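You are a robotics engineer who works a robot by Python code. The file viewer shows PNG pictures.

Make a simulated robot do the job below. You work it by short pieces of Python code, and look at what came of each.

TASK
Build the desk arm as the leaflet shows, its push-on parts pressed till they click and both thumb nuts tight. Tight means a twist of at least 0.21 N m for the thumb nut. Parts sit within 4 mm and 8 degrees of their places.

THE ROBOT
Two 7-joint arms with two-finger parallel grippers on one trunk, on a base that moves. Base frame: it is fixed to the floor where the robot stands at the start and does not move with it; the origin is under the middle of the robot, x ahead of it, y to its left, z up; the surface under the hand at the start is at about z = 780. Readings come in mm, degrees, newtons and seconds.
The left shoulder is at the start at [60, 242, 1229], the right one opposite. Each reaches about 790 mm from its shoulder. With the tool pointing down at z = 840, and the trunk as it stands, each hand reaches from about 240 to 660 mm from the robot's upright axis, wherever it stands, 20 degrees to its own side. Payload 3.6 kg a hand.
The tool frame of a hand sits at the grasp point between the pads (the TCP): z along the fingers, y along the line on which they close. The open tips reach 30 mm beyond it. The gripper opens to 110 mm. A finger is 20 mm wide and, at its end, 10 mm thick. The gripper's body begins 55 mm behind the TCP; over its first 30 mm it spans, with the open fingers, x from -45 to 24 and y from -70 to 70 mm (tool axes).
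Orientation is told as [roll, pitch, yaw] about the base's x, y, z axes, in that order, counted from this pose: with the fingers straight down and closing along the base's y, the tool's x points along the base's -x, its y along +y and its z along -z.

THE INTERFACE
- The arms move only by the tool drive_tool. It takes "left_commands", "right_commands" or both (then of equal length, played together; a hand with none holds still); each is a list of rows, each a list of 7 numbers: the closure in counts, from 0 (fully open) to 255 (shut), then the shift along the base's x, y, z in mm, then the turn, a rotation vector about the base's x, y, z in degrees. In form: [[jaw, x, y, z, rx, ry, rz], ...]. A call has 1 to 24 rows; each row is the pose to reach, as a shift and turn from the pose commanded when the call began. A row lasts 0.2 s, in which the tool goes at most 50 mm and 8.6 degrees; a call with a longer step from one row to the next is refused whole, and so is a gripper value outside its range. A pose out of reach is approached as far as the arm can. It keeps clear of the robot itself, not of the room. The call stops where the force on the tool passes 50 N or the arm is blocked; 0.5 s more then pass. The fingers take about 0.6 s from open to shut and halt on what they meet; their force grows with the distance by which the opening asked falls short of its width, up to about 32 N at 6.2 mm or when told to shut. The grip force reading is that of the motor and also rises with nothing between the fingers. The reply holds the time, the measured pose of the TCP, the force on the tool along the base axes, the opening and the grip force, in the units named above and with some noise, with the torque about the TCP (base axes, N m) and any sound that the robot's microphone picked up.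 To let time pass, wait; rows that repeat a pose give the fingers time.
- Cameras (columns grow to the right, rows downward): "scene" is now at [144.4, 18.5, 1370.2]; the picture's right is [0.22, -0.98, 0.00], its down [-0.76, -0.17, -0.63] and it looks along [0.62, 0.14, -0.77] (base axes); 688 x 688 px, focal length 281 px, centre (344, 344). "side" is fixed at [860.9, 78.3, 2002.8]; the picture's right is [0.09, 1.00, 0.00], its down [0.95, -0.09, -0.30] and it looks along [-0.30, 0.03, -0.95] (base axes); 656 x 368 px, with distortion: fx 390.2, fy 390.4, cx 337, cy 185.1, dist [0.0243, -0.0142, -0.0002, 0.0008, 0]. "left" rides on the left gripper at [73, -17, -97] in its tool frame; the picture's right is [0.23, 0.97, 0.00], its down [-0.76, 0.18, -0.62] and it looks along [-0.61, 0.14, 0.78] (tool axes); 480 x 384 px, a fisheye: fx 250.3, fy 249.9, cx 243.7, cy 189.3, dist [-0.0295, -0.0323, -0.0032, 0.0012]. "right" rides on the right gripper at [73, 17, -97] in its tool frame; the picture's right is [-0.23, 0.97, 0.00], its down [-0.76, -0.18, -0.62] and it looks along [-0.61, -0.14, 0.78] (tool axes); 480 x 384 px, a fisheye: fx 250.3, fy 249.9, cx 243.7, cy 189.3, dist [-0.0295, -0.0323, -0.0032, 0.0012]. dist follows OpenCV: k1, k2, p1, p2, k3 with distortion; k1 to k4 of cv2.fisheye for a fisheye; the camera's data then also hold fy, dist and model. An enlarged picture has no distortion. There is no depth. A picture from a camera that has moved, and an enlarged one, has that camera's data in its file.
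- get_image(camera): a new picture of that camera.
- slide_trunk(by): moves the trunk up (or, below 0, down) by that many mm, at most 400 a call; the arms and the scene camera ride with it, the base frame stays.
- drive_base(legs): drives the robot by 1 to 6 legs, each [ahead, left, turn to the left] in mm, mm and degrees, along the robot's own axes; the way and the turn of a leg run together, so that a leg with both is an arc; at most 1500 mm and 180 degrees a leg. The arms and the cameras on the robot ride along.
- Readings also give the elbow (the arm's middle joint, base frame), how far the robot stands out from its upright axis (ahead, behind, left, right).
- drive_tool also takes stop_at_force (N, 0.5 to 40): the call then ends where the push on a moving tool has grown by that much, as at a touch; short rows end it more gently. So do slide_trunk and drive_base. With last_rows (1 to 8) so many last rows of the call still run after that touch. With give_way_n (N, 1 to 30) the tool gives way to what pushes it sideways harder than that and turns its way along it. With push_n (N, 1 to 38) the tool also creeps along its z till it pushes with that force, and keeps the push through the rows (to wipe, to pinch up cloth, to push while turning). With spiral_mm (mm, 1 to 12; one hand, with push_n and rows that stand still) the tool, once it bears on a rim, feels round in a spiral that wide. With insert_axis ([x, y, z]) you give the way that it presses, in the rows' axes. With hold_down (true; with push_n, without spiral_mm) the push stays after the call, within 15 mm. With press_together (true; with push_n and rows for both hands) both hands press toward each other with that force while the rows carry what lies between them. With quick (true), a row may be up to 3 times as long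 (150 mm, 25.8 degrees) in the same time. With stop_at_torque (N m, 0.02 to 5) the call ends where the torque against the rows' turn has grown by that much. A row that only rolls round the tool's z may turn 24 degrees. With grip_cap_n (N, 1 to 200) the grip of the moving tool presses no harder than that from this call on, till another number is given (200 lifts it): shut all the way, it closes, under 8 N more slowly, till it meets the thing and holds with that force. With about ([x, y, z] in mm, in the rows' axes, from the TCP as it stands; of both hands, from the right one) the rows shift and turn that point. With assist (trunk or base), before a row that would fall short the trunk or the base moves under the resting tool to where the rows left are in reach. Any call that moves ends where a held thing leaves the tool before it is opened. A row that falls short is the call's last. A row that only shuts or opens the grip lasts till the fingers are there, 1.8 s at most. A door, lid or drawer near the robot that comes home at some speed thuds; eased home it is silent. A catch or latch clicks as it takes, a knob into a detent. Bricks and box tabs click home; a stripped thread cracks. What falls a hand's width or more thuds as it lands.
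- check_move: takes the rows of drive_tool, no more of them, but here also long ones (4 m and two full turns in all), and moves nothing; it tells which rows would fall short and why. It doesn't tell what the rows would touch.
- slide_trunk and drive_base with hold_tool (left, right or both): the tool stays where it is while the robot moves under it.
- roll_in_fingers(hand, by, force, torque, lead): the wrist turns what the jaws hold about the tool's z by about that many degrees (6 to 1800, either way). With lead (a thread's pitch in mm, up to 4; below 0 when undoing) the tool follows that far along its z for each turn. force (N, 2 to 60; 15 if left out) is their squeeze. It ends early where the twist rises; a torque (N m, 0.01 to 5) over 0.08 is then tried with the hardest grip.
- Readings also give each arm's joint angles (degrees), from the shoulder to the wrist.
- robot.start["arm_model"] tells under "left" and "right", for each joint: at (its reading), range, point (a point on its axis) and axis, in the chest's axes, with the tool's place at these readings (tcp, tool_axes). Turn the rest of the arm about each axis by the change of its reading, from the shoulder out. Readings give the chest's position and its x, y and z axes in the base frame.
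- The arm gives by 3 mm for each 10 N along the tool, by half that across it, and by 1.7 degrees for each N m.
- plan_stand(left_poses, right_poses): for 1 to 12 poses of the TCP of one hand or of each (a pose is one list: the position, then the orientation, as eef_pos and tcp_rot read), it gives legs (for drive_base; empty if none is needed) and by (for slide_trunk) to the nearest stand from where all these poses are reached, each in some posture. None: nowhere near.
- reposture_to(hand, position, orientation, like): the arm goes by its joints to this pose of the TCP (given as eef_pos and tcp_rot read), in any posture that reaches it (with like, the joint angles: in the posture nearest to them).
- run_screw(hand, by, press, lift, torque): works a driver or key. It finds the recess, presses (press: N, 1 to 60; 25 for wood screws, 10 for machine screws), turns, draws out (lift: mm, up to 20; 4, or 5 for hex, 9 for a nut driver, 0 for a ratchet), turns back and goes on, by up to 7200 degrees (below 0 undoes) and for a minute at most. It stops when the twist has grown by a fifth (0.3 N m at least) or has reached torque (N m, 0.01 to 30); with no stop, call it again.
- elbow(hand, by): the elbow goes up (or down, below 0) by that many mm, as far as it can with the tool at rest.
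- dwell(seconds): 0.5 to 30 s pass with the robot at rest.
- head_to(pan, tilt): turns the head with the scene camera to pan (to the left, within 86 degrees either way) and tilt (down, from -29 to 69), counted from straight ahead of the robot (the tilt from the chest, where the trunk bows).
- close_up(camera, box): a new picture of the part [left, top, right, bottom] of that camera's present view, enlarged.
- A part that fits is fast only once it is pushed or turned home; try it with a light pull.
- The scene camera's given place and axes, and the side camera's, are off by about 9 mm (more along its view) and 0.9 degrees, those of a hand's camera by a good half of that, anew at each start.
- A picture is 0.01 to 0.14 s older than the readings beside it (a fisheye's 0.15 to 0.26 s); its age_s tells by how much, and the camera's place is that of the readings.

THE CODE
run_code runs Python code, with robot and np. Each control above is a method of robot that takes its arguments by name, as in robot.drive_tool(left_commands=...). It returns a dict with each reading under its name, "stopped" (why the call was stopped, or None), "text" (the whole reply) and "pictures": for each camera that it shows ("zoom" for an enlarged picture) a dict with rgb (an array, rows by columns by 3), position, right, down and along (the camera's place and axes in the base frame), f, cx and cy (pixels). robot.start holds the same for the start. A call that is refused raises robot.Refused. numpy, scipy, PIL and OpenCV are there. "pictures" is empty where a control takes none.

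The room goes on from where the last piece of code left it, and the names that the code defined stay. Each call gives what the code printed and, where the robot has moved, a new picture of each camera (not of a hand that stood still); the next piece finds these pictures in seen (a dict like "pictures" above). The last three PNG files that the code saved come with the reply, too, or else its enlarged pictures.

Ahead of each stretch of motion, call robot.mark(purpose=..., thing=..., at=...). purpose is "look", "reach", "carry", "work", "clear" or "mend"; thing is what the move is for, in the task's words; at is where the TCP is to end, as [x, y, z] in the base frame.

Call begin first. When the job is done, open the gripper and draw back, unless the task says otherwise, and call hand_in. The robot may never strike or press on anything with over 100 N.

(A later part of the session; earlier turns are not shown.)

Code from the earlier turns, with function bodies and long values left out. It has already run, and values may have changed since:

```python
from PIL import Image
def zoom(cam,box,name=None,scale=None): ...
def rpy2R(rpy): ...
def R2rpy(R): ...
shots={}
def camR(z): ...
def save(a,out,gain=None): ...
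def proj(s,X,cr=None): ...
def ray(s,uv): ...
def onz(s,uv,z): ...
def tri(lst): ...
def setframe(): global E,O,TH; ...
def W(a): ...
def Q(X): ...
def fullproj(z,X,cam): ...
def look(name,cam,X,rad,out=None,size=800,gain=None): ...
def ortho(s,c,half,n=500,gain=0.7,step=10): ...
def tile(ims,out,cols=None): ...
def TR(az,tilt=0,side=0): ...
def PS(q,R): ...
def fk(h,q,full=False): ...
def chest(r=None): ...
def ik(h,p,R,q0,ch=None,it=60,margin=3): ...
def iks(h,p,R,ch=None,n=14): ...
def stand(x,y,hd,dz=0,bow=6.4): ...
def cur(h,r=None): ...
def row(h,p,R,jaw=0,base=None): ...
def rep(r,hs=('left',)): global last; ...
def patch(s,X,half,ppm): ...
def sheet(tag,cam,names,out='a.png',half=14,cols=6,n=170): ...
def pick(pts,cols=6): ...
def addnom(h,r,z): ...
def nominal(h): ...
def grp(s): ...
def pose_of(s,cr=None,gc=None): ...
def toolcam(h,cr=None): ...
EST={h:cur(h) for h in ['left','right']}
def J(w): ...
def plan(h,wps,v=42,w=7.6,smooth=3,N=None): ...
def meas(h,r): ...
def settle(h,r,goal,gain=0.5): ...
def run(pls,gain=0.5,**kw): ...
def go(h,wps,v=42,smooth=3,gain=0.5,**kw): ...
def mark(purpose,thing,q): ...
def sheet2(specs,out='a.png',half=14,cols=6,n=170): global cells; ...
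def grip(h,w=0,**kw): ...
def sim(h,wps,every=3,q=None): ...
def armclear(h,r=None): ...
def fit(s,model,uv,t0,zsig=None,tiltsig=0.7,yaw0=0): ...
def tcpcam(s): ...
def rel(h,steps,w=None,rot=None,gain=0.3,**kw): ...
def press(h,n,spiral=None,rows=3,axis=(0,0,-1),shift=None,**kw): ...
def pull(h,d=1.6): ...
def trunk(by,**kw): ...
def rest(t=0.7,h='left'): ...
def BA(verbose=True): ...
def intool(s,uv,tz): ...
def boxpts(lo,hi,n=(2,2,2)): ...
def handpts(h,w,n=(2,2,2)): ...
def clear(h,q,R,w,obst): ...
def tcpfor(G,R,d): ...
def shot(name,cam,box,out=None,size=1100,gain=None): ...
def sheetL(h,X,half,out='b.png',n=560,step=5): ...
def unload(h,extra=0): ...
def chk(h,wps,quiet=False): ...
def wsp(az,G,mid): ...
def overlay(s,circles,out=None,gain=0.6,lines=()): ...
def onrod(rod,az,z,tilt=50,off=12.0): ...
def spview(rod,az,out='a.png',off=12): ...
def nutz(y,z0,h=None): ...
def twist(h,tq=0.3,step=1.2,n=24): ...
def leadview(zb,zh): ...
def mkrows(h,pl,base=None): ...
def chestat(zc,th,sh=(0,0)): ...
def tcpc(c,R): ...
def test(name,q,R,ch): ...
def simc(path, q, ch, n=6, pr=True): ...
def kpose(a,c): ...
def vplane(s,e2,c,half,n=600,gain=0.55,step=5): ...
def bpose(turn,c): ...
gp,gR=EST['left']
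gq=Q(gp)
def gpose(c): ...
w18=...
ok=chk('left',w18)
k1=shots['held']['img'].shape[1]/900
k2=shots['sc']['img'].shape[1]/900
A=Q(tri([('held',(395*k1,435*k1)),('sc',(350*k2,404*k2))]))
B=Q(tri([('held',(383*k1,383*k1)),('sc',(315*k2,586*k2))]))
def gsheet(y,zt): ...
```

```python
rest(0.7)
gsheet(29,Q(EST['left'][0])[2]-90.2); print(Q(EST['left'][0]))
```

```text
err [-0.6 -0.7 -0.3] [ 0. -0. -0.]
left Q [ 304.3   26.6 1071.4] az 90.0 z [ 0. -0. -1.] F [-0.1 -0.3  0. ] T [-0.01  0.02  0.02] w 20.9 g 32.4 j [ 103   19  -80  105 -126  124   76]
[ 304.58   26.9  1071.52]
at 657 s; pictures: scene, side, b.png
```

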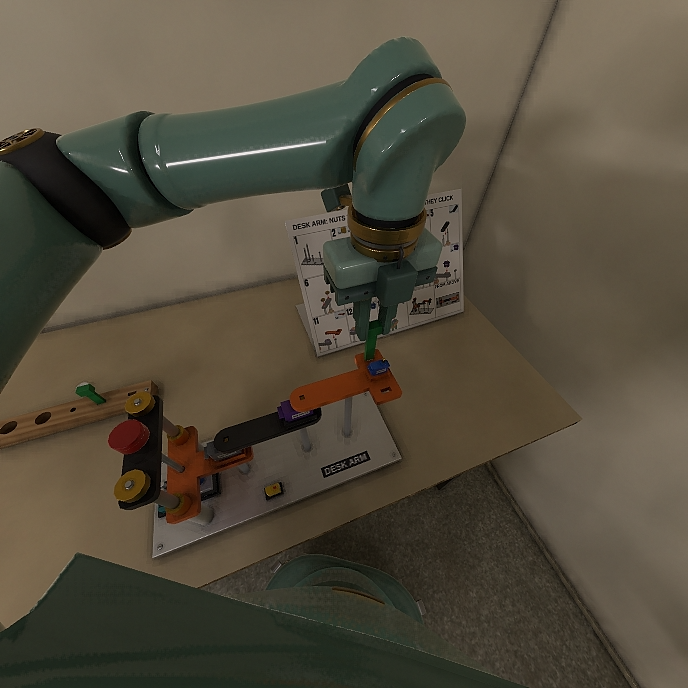

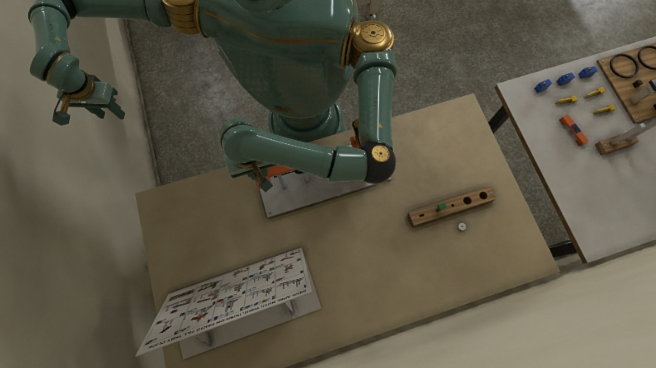

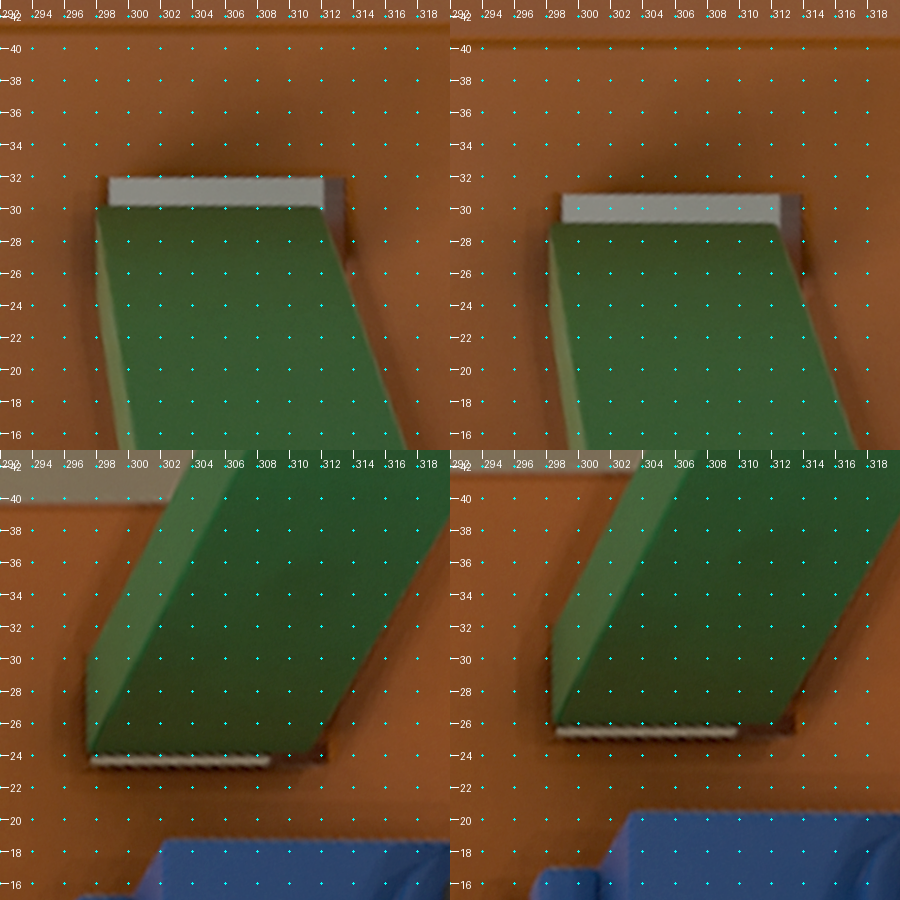

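```python
r=rel('left',[[1.3,0.8,-v] for v in(0,0.7,1.5,3,5,9,14,19,24,29,34,39,44,49,53,55.5,57,58.2,59.2,60.2,61)],stop_at_force=4)
look('sc','scene',W([306,25,990]),32,'c.png',size=700)
```

```text
err [-0.9  0.7 60.5] [ 0.   0.1 -0. ]
left Q [ 304.9   28.4 1071. ] az 90.0 z [ 0. -0. -1.] F [ 0.5 -0.2 -0.6] T [-0.01  0.05 -0.04] w 20.9 g 32.2 j [ 103   19  -80  105 -126  124   76]
  >> stopped in row 6 (left hand): the force on the tool changed by as much as was asked; the commanded pose now lies on the row's line, as far along as the tool got | left joints allow a turn about the tool's z of: [250.0, -120.0] / stopped in row 6 (left hand): the force on the tool changed by as much as was asked; the commanded pose now lies on the row's line, as far along as the tool got
at 658 s; pictures: scene, side, c.png
```

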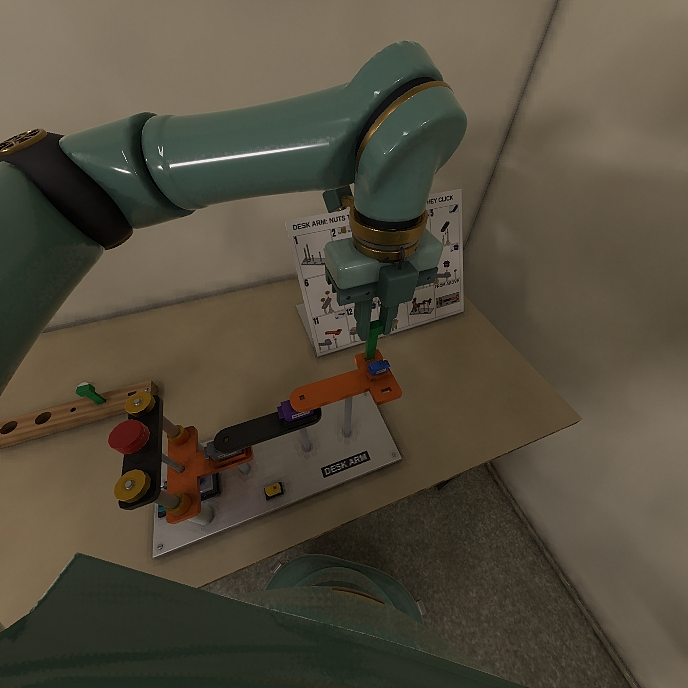

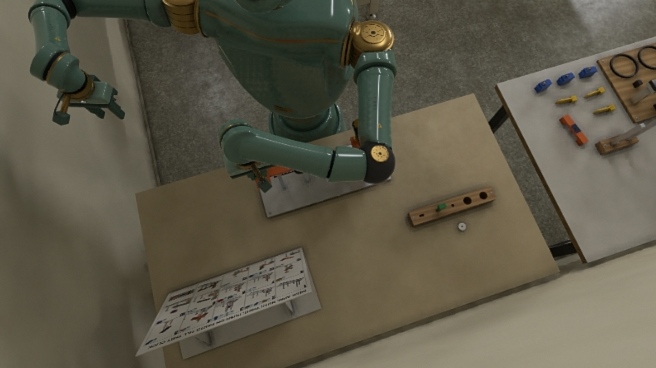

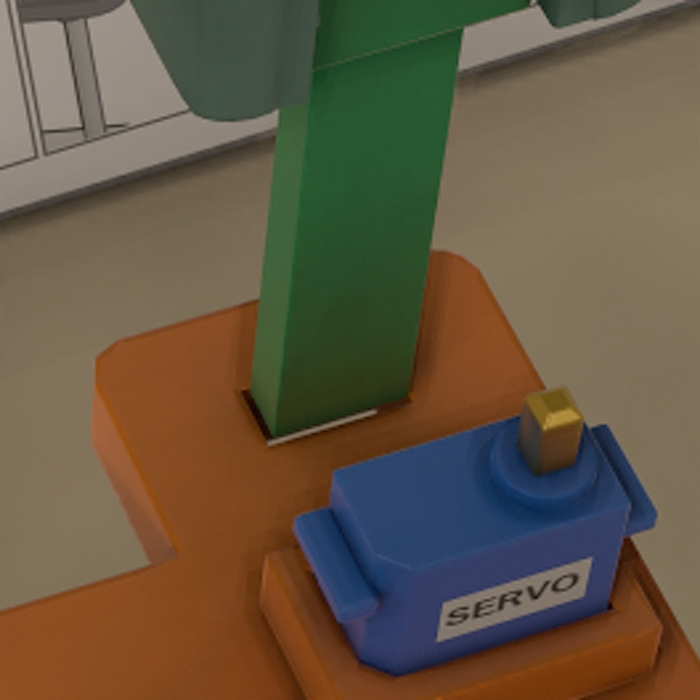

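```python
gsheet(29,979.5); print(Q(EST['left'][0]))
```

```text
[ 304.93   28.35 1071.  ]
at 658 s; pictures: b.png
```

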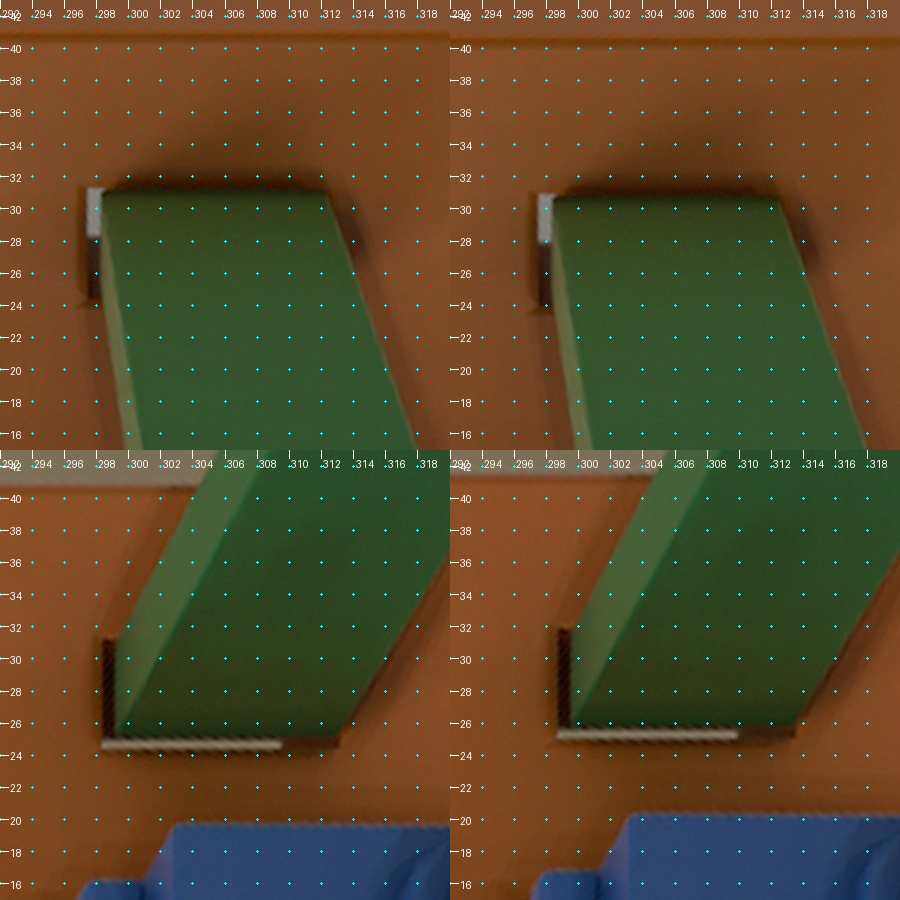

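```python
r=rel('left',[[-0.45,-0.35,0.3]]+[[-0.45,-0.35,-v] for v in(0,0.6,1.4,2.5,4,7,12,17,22,27,32,37,42,47,51,53.5,55,56.2,57.2,58.2,59,59.7)],stop_at_force=4)
look('sc','scene',W([306,25,990]),32,'c.png',size=700)
```

```text
err [-0.5  0.6  0.4] [-0.  -0.2  0. ]
left Q [ 304.    28.6 1011.7] az 90.0 z [ 0.01 -0.   -1.  ] F [ 1.  -0.1  1.2] T [-0.01 -0.02  0.  ] w 20.9 g 32.2 j [  96   20  -83  107 -130  118   80]
  >> stopped in row 23 (left hand): the force on the tool changed by as much as was asked; the commanded pose now lies on the row's line, as far along as the tool got | left joints allow a turn about the tool's z of: [260.0, -110.0] / stopped in row 23 (left hand): the force on the tool changed by as much as was asked; the commanded pose now lies on the row's line, as far along as the tool got
at 664 s; pictures: scene, left, side, c.png
```

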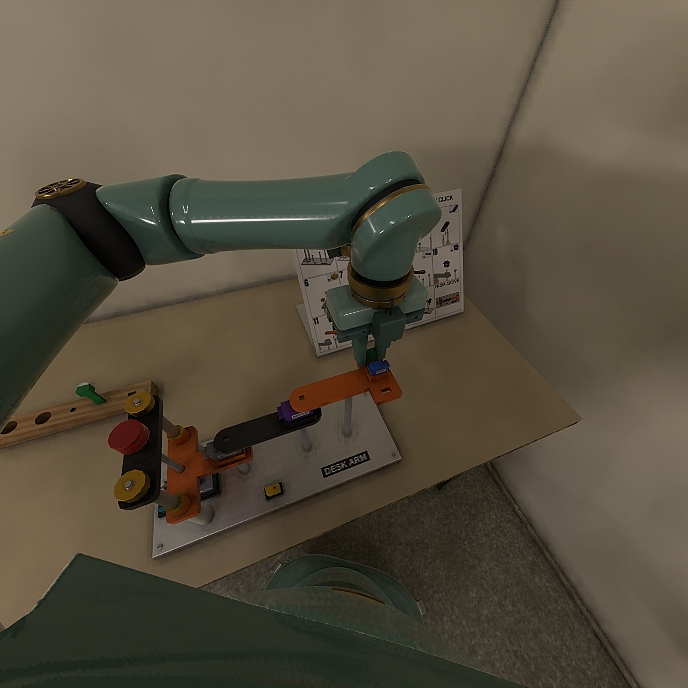

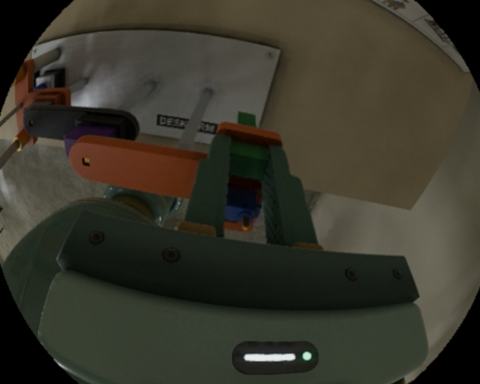

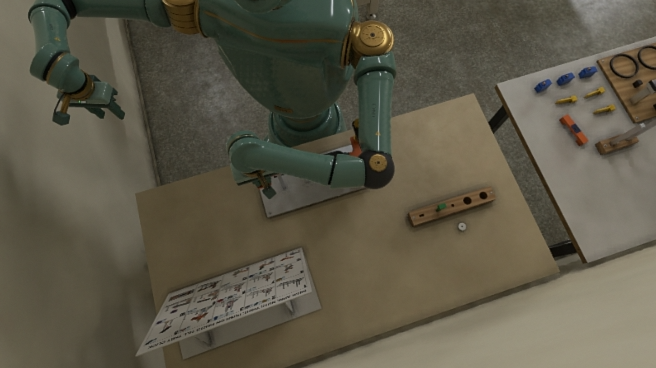

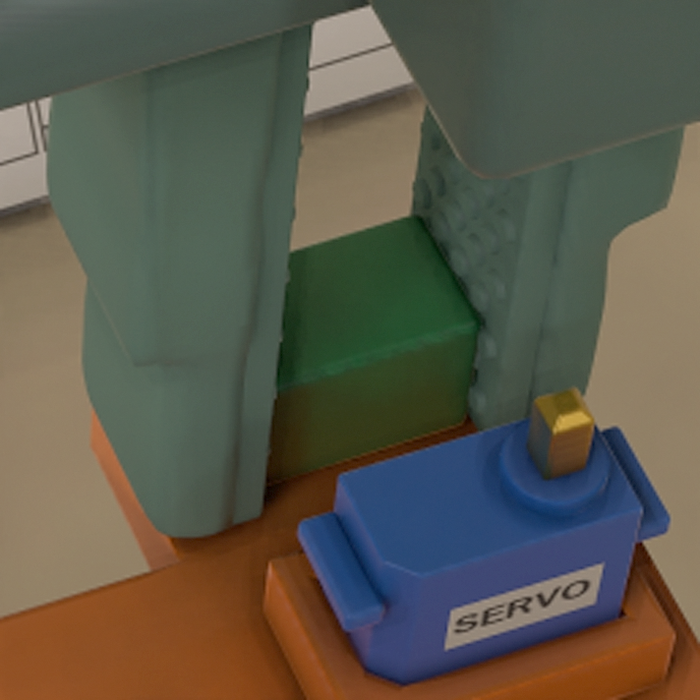

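```python
r=press('left',8,rows=3); print([l for l in r['text'].split('\n') if 'left_mean' in l or 'heard' in l])
```

```text
left Q [ 305.8   26.3 1010.5] az 90.0 z [ 0. -0. -1.] F [0.3 1.8 7.8] T [ 0.02  0.09 -0.02] w 20.9 g 32.1 j [  96   20  -83  107 -130  118   80]
  >> None | left joints allow a turn about the tool's z of: [260.0, -110.0]
['left_mean force: [2.11, -0.23, 6.17]']
at 664 s; pictures: scene, side
```

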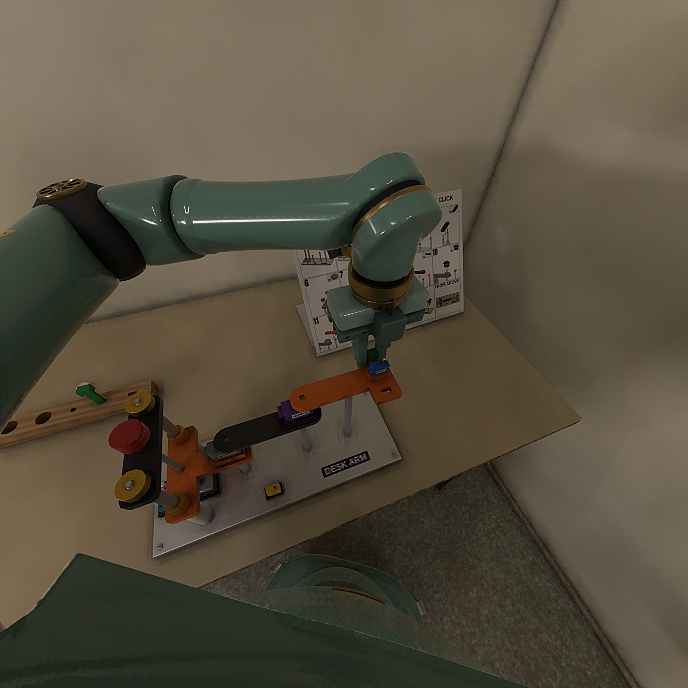

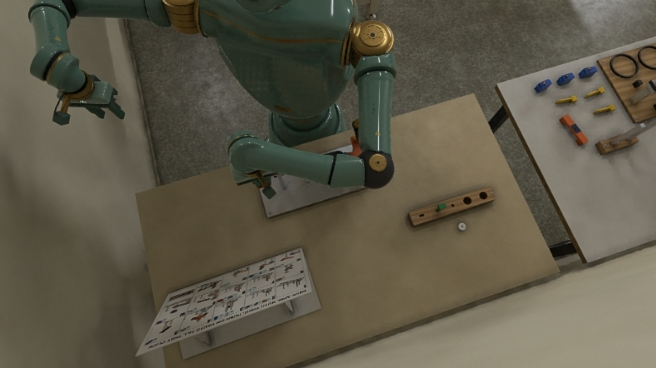

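```python
look('held','left',W([306,36,982]),16,'a.png',size=800,gain=0.6)
look('sc','scene',W([306,21,982]),16,'b.png',size=800,gain=0.6)
print([k for k in shots])
```

```text
['L0a', 'L0b', 'R0a', 'Sa', 'Sb', 'Sc', 'Sd', 'Se', 'Sf', 'Da', 'Db', 'Dc', 'R0b', 'Dd', 'R0c', 't1', 't2', 'swscene', 'swside', 'swleft', 'stscene', 'stside', 'stleft', 'drscene', 'drside', 'drleft', 't3', 't4', 't5', 't6', 'S1_FL', 'S1_FR', 'S1_BL', 'S1_BR', 'S1_p1', 'S1_p2', 'S1_p3', 'S1_nutL', 'S1_nutR', 'S1_rackL', 'S1_rackR', 'S1_carH', 'L1_FL', 'L1_BL', 'L1_p1', 'L1_nutL', 'L1_rackL', 'L1_rackR', 'R1_BR', 'R1_p1', 'R1_p2', 'R1_p3', 'R1_nutR', 'R1_rackR', 'Fleft-1', 'Fleft1', 'Fright-1', 'Fright1', 'L2_btn', 'L2_nutL', 'L2_step', 'L2_purp', 'L2_grey', 'L2_BL', 'L2_rackL', 'L2_rackR', 'L2_coup', 'R2_FR', 'R2_FL', 'R2_p2', 'R2_p3', 'R2_nutR', 'R2_carH', 'R2_bushA', 'R2_bushB', 'swL', 'L3_FL', 'L3_FR', 'L3_BL', 'L3_p2', 'L3_nutL', 'L3_nutR', 'L3_coup', 'L3_step', 'skL', 'held', 'L4_FL', 'L4_nutL', 'L5_FL', 'L5_BL', 'L5_nutL', 'L5_coup', 'L5_barM', 'L5_barF', 'L5_linkH', 'L5_orH', 'L5_rackR', 'R5_FR', 'R5_BR', 'R5_nutR', 'R5_carH', 'R5_bushA', 'R5_bushB', 'S5_FL', 'S5_FR', 'S5_BL', 'S5_p1', 'S5_p2', 'S5_p3', 'S5_rackR', 'S5_orH', 'S5_carH', 'drL', 'kscene', 'kside', 'stL', 't', 'u', 'v1', 'v2', 'v3', 'carright', 'carside', 'R6_carH', 'R6_bushA', 'R6_bushB', 'R6_nutR', 'R6_FR', 'v4', 'gscene', 'gside', 'pscene', 'pside', 'sc', 'k1', 'k2', 'sd', 'hk', 's0', 's1', 'rr', 'l1', 'l2', 'lf', 'sv', 'sv2', 'p1', 'p2', 's2', 'o1', 'o2', 'b1', 'r0', 'r1', 'r2', 'r3', 'g1', 'g2']
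at 664 s; pictures: a.png, b.png
```

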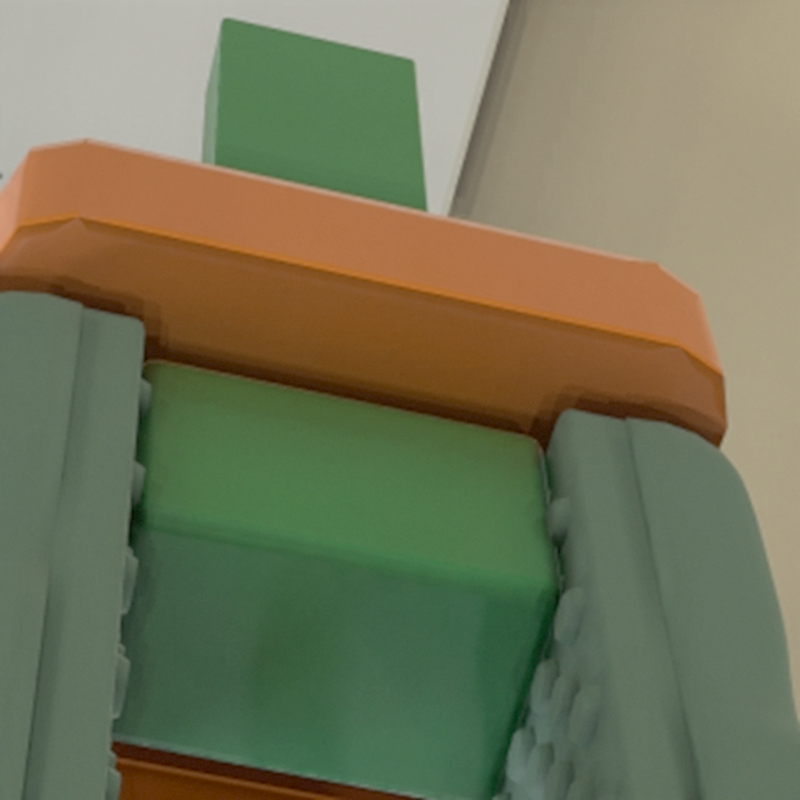

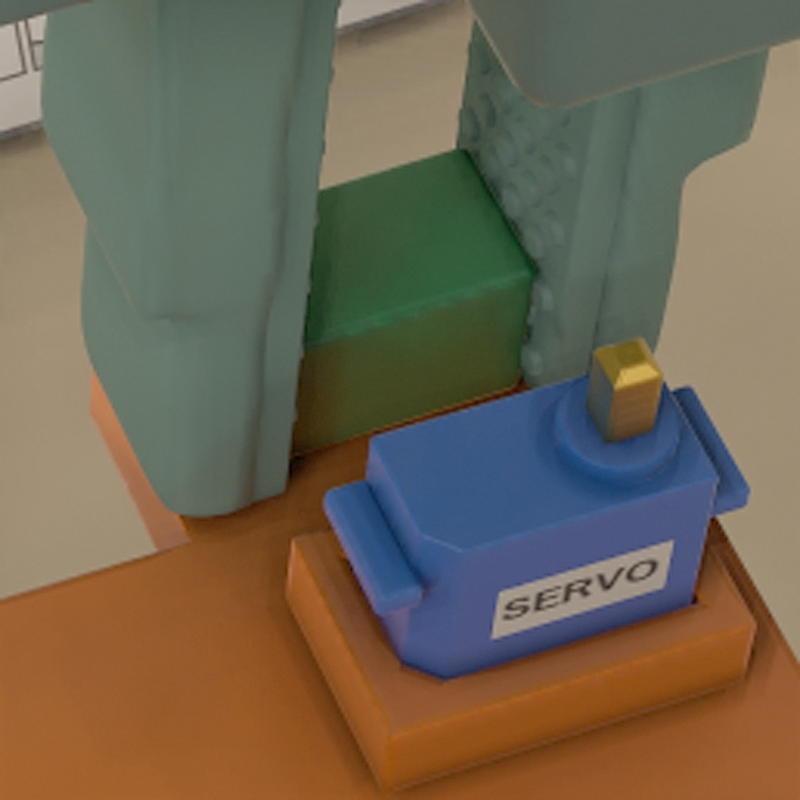

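```python
look('held','left',W([304,30,982]),30,size=900); look('sc','scene',W([304,10,982]),45,size=1100)
tile([ortho('held',[304,25,978],22,750,step=2),ortho('sc',[304,15,978],32,750,step=4)],'a.png')
```

```text
at 664 s; pictures: a.png
```

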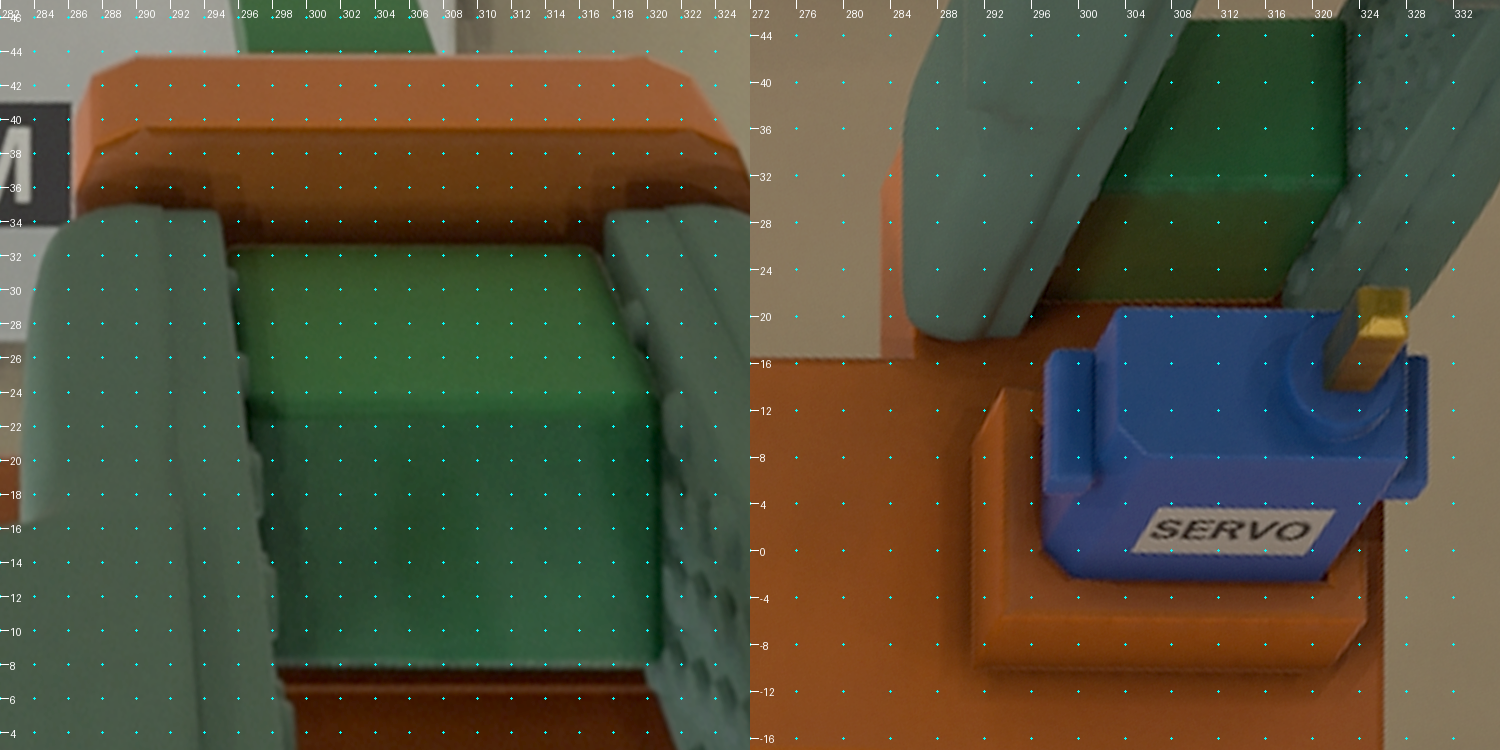

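```python
r=press('left',13,rows=3); print([l for l in r['text'].split('\n') if 'left_mean' in l or 'heard' in l])
look('sc','scene',W([180,0,955]),45,'b.png',size=700)
```

```text
left Q [ 305.9   27.5 1009.2] az 89.9 z [ 0. -0. -1.] F [2.4 0.4 8.6] T [-0.08  0.04 -0.07] w 20.9 g 31.7 j [  96   20  -83  107 -130  118   79]
  >> None | left joints allow a turn about the tool's z of: [260.0, -110.0] / heard: pop, pop
['left_mean force: [1.55, -1.81, 9.0]', 'heard: pop, pop']
at 665 s; pictures: scene, side, b.png
```

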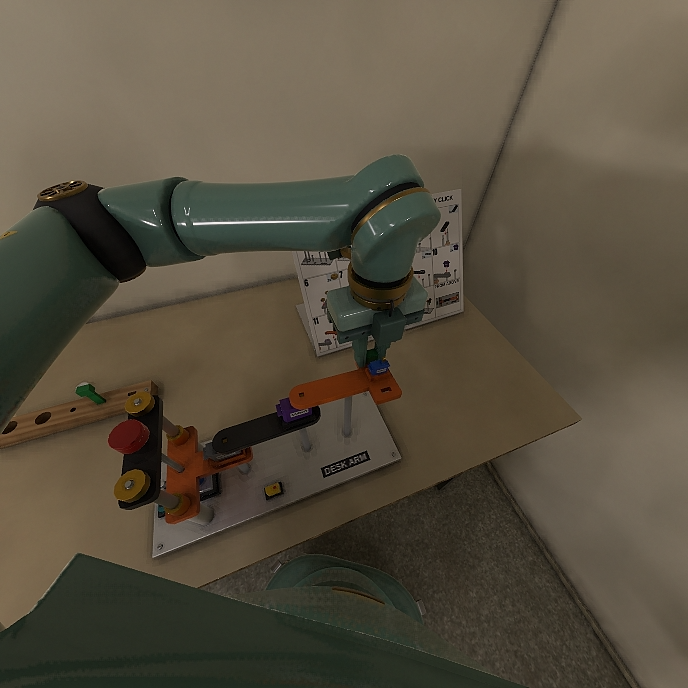

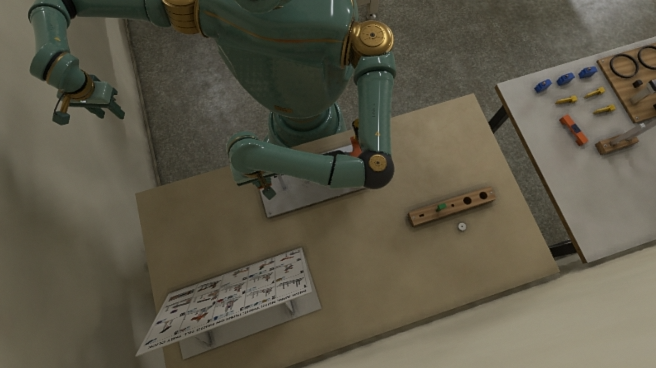

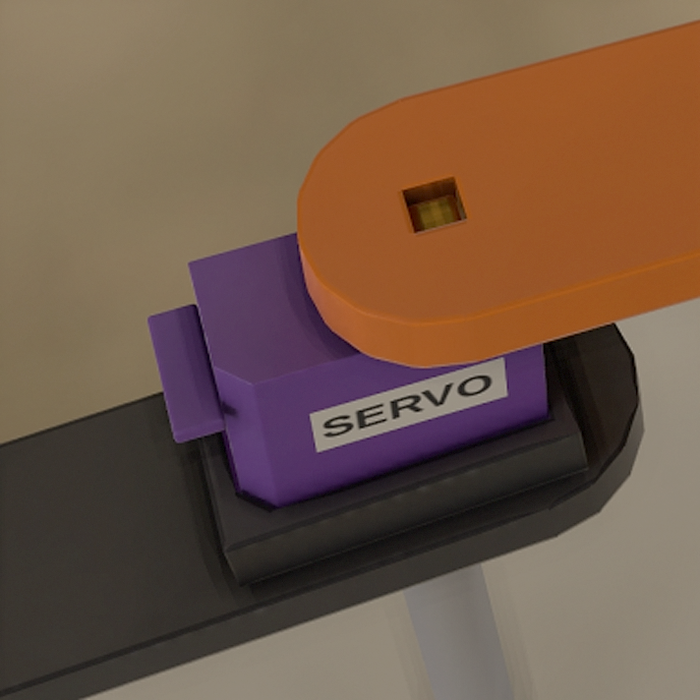

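```python
look('m1','scene',W([135,0,945]),95,size=1500,gain=None)
look('m1a','scene',W([75,0,915]),40,size=900)
look('m1h','left',W([130,0,945]),60,'c.png',size=1100,gain=0.6)
Image.fromarray((255*(shots['m1']['img']/255)**0.6).astype(np.uint8)).resize((1300,1300)).save('a.png')
tile([vplane('r2',-10,[182,950],30),vplane('sc',-10,[182,950],30),vplane('r0',-10,[75,910],30),vplane('m1a',-10,[75,910],30)],'b.png',2)
```

```text
at 665 s; pictures: c.png, a.png, b.png
```

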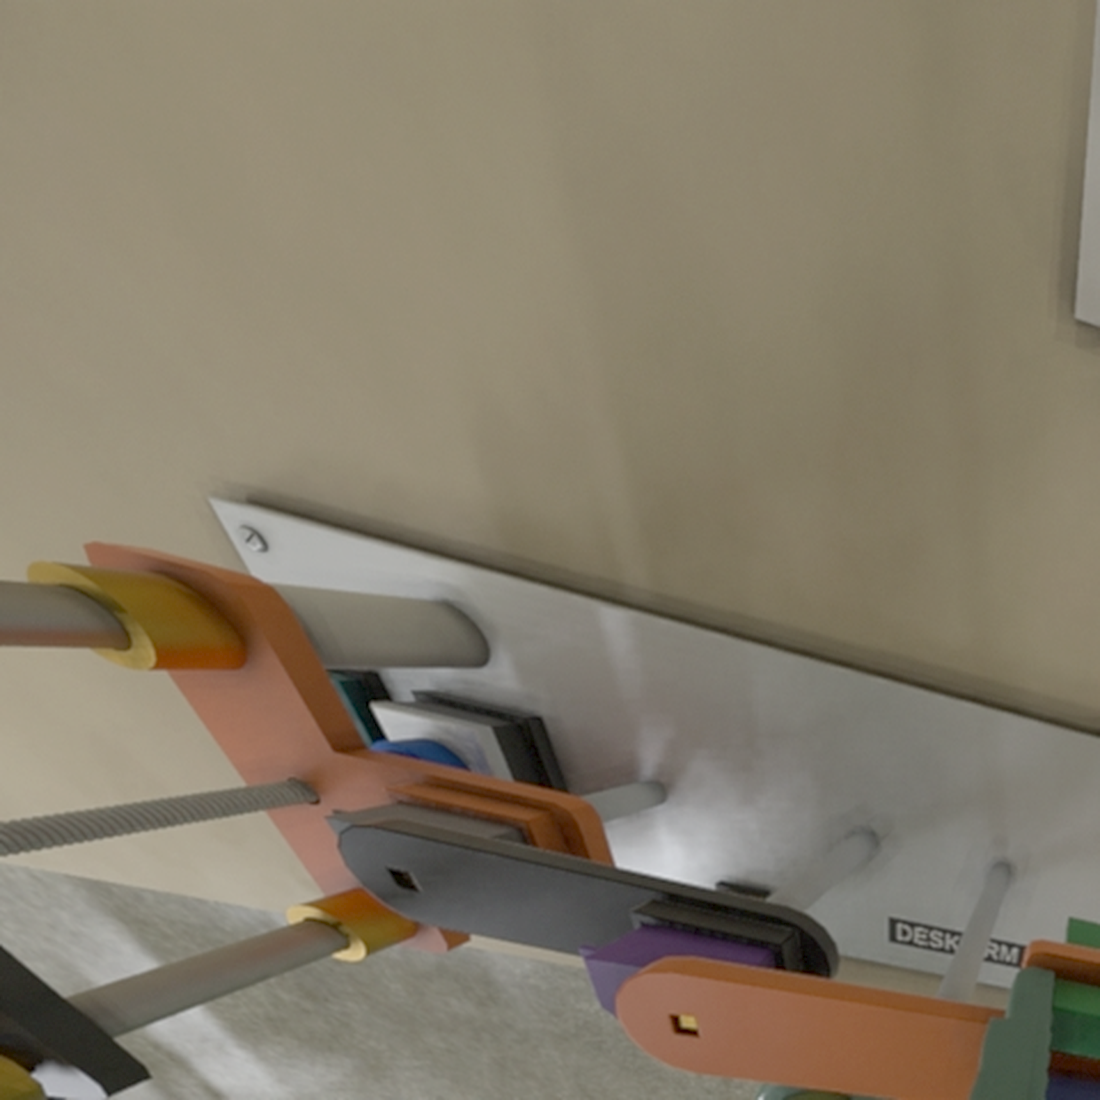

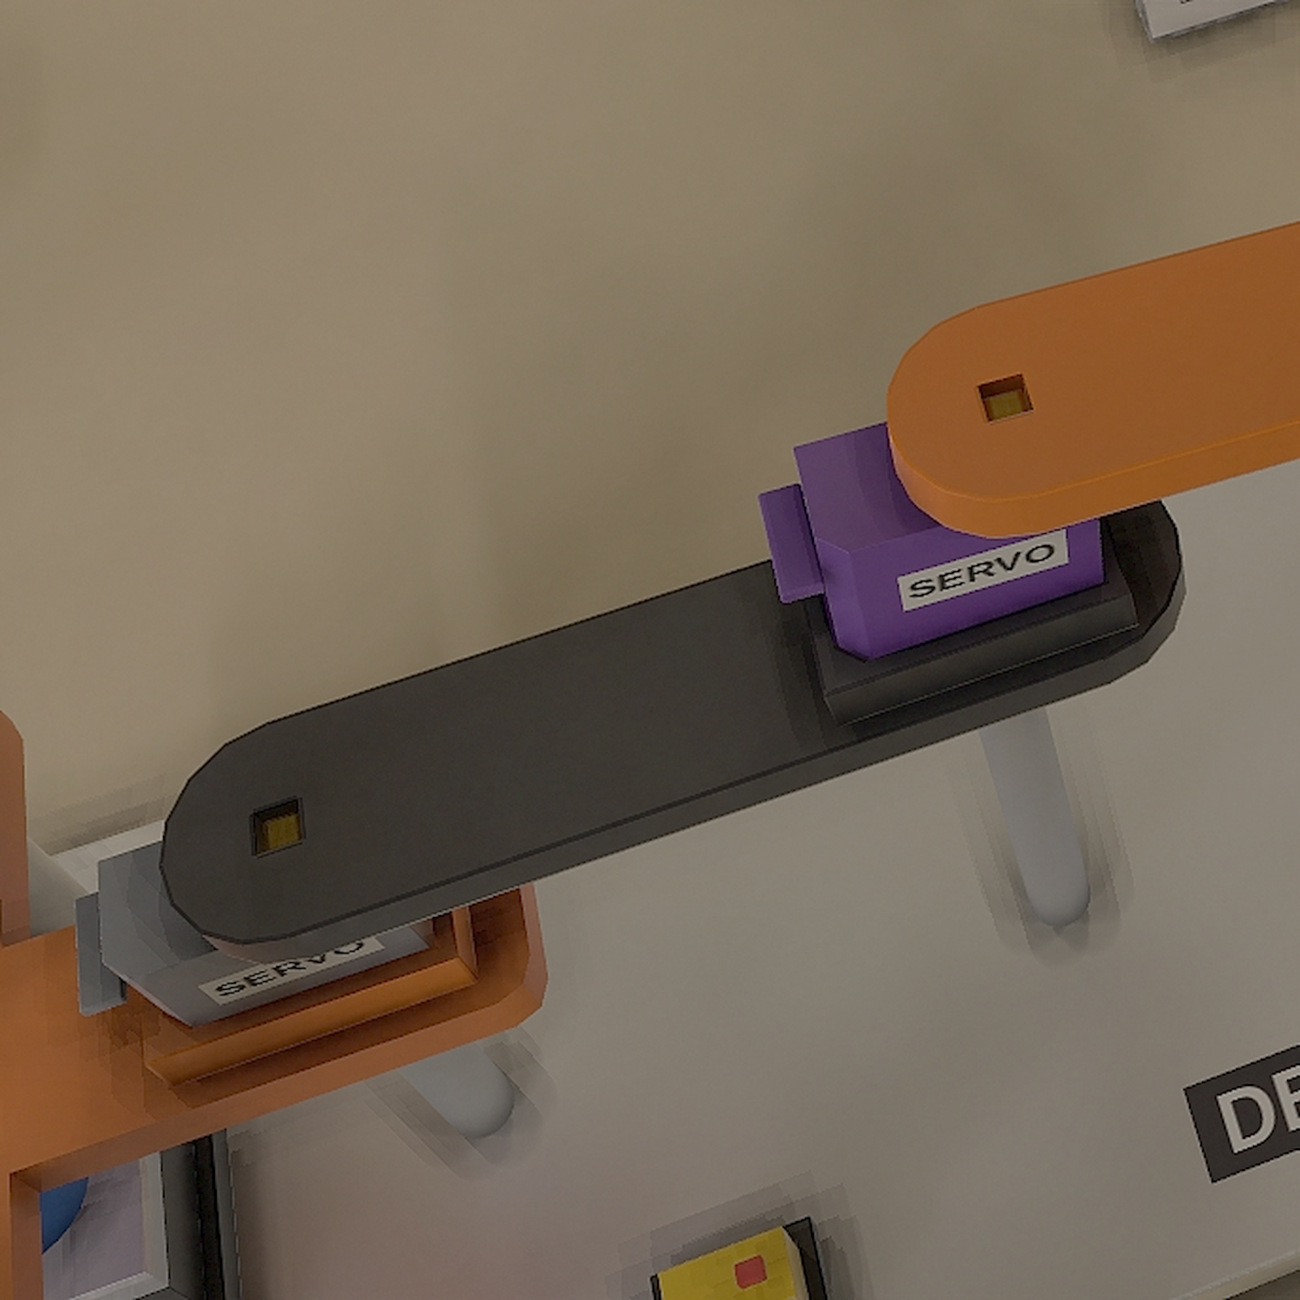

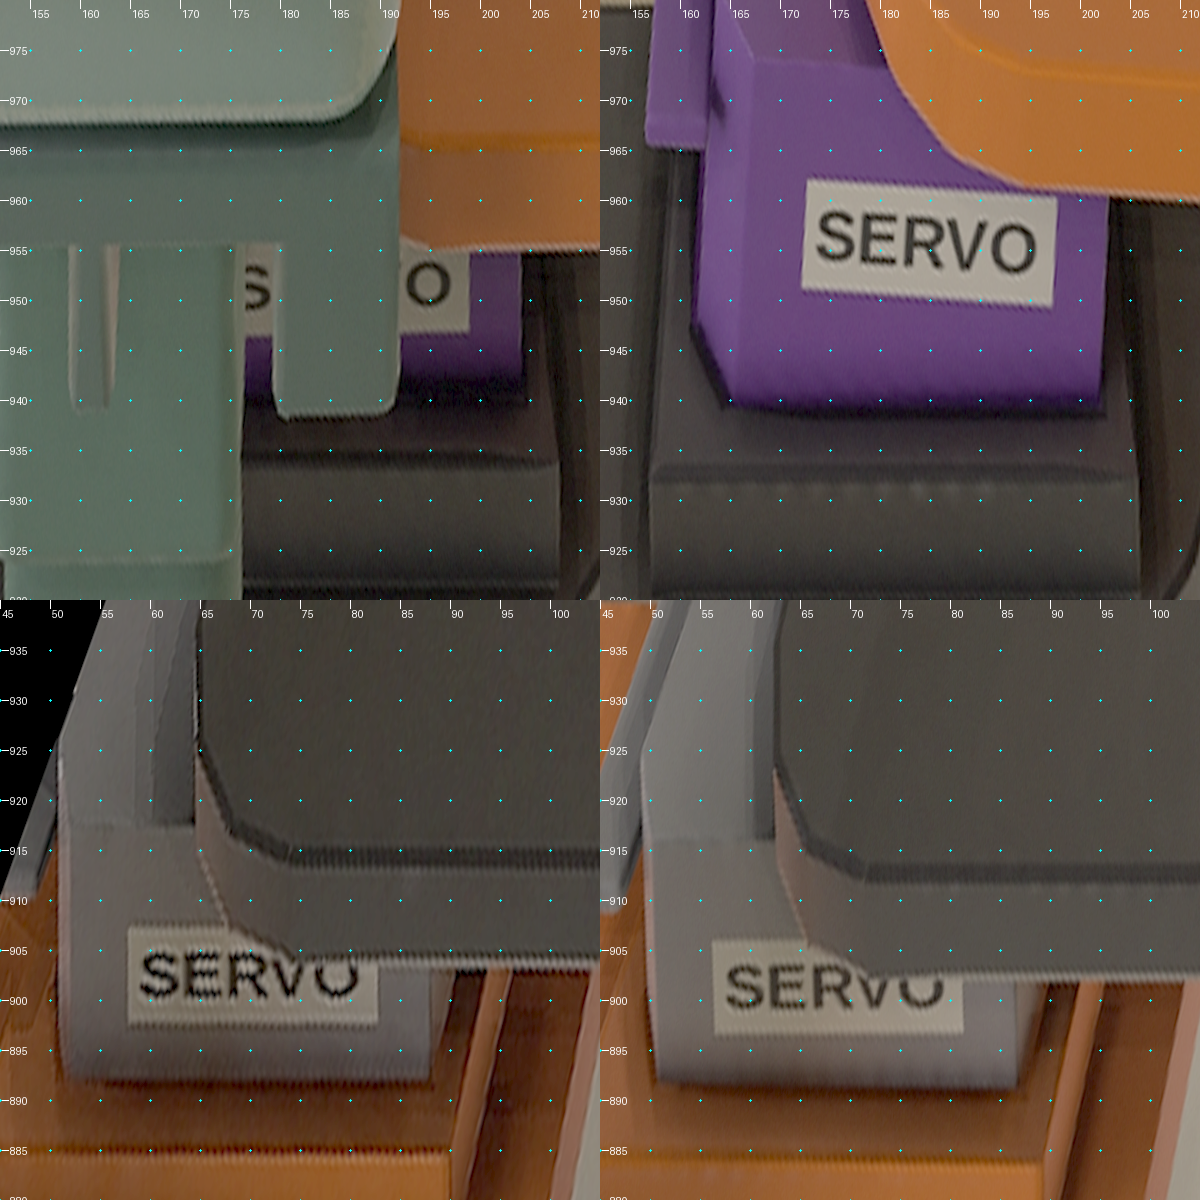

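```python
print(shots['r0']['img'].shape,shots['m1a']['img'].shape,shots['m1']['img'].shape)
for k in('r0','m1a','m1'): print(Q(pose_of(shots[k])[0]).round(1))
def gim(s,c,half,n,step=2):
    return ortho(s,c,half,n,step=step,gain=0.45)
tile([gim('r0',[76,0,930],10,500),gim('m1a',[76,0,930],10,500),gim('m1',[76,0,930],10,500),gim('r0',[75,-12,930],35,500,5),gim('m1a',[75,-12,930],35,500,5),gim('m1',[75,-12,930],35,500,5)],'a.png',3)
tile([gim('r0',[130,0,930],80,900,10),gim('m1',[130,0,930],80,900,10)],'b.png')
```

```text
(900, 900, 3) (900, 900, 3) (1500, 1500, 3)
[ 180.8 -191.4 1318.9]
[ 180.7 -192.3 1321. ]
[ 180.7 -192.3 1321. ]
at 665 s; pictures: a.png, b.png
```

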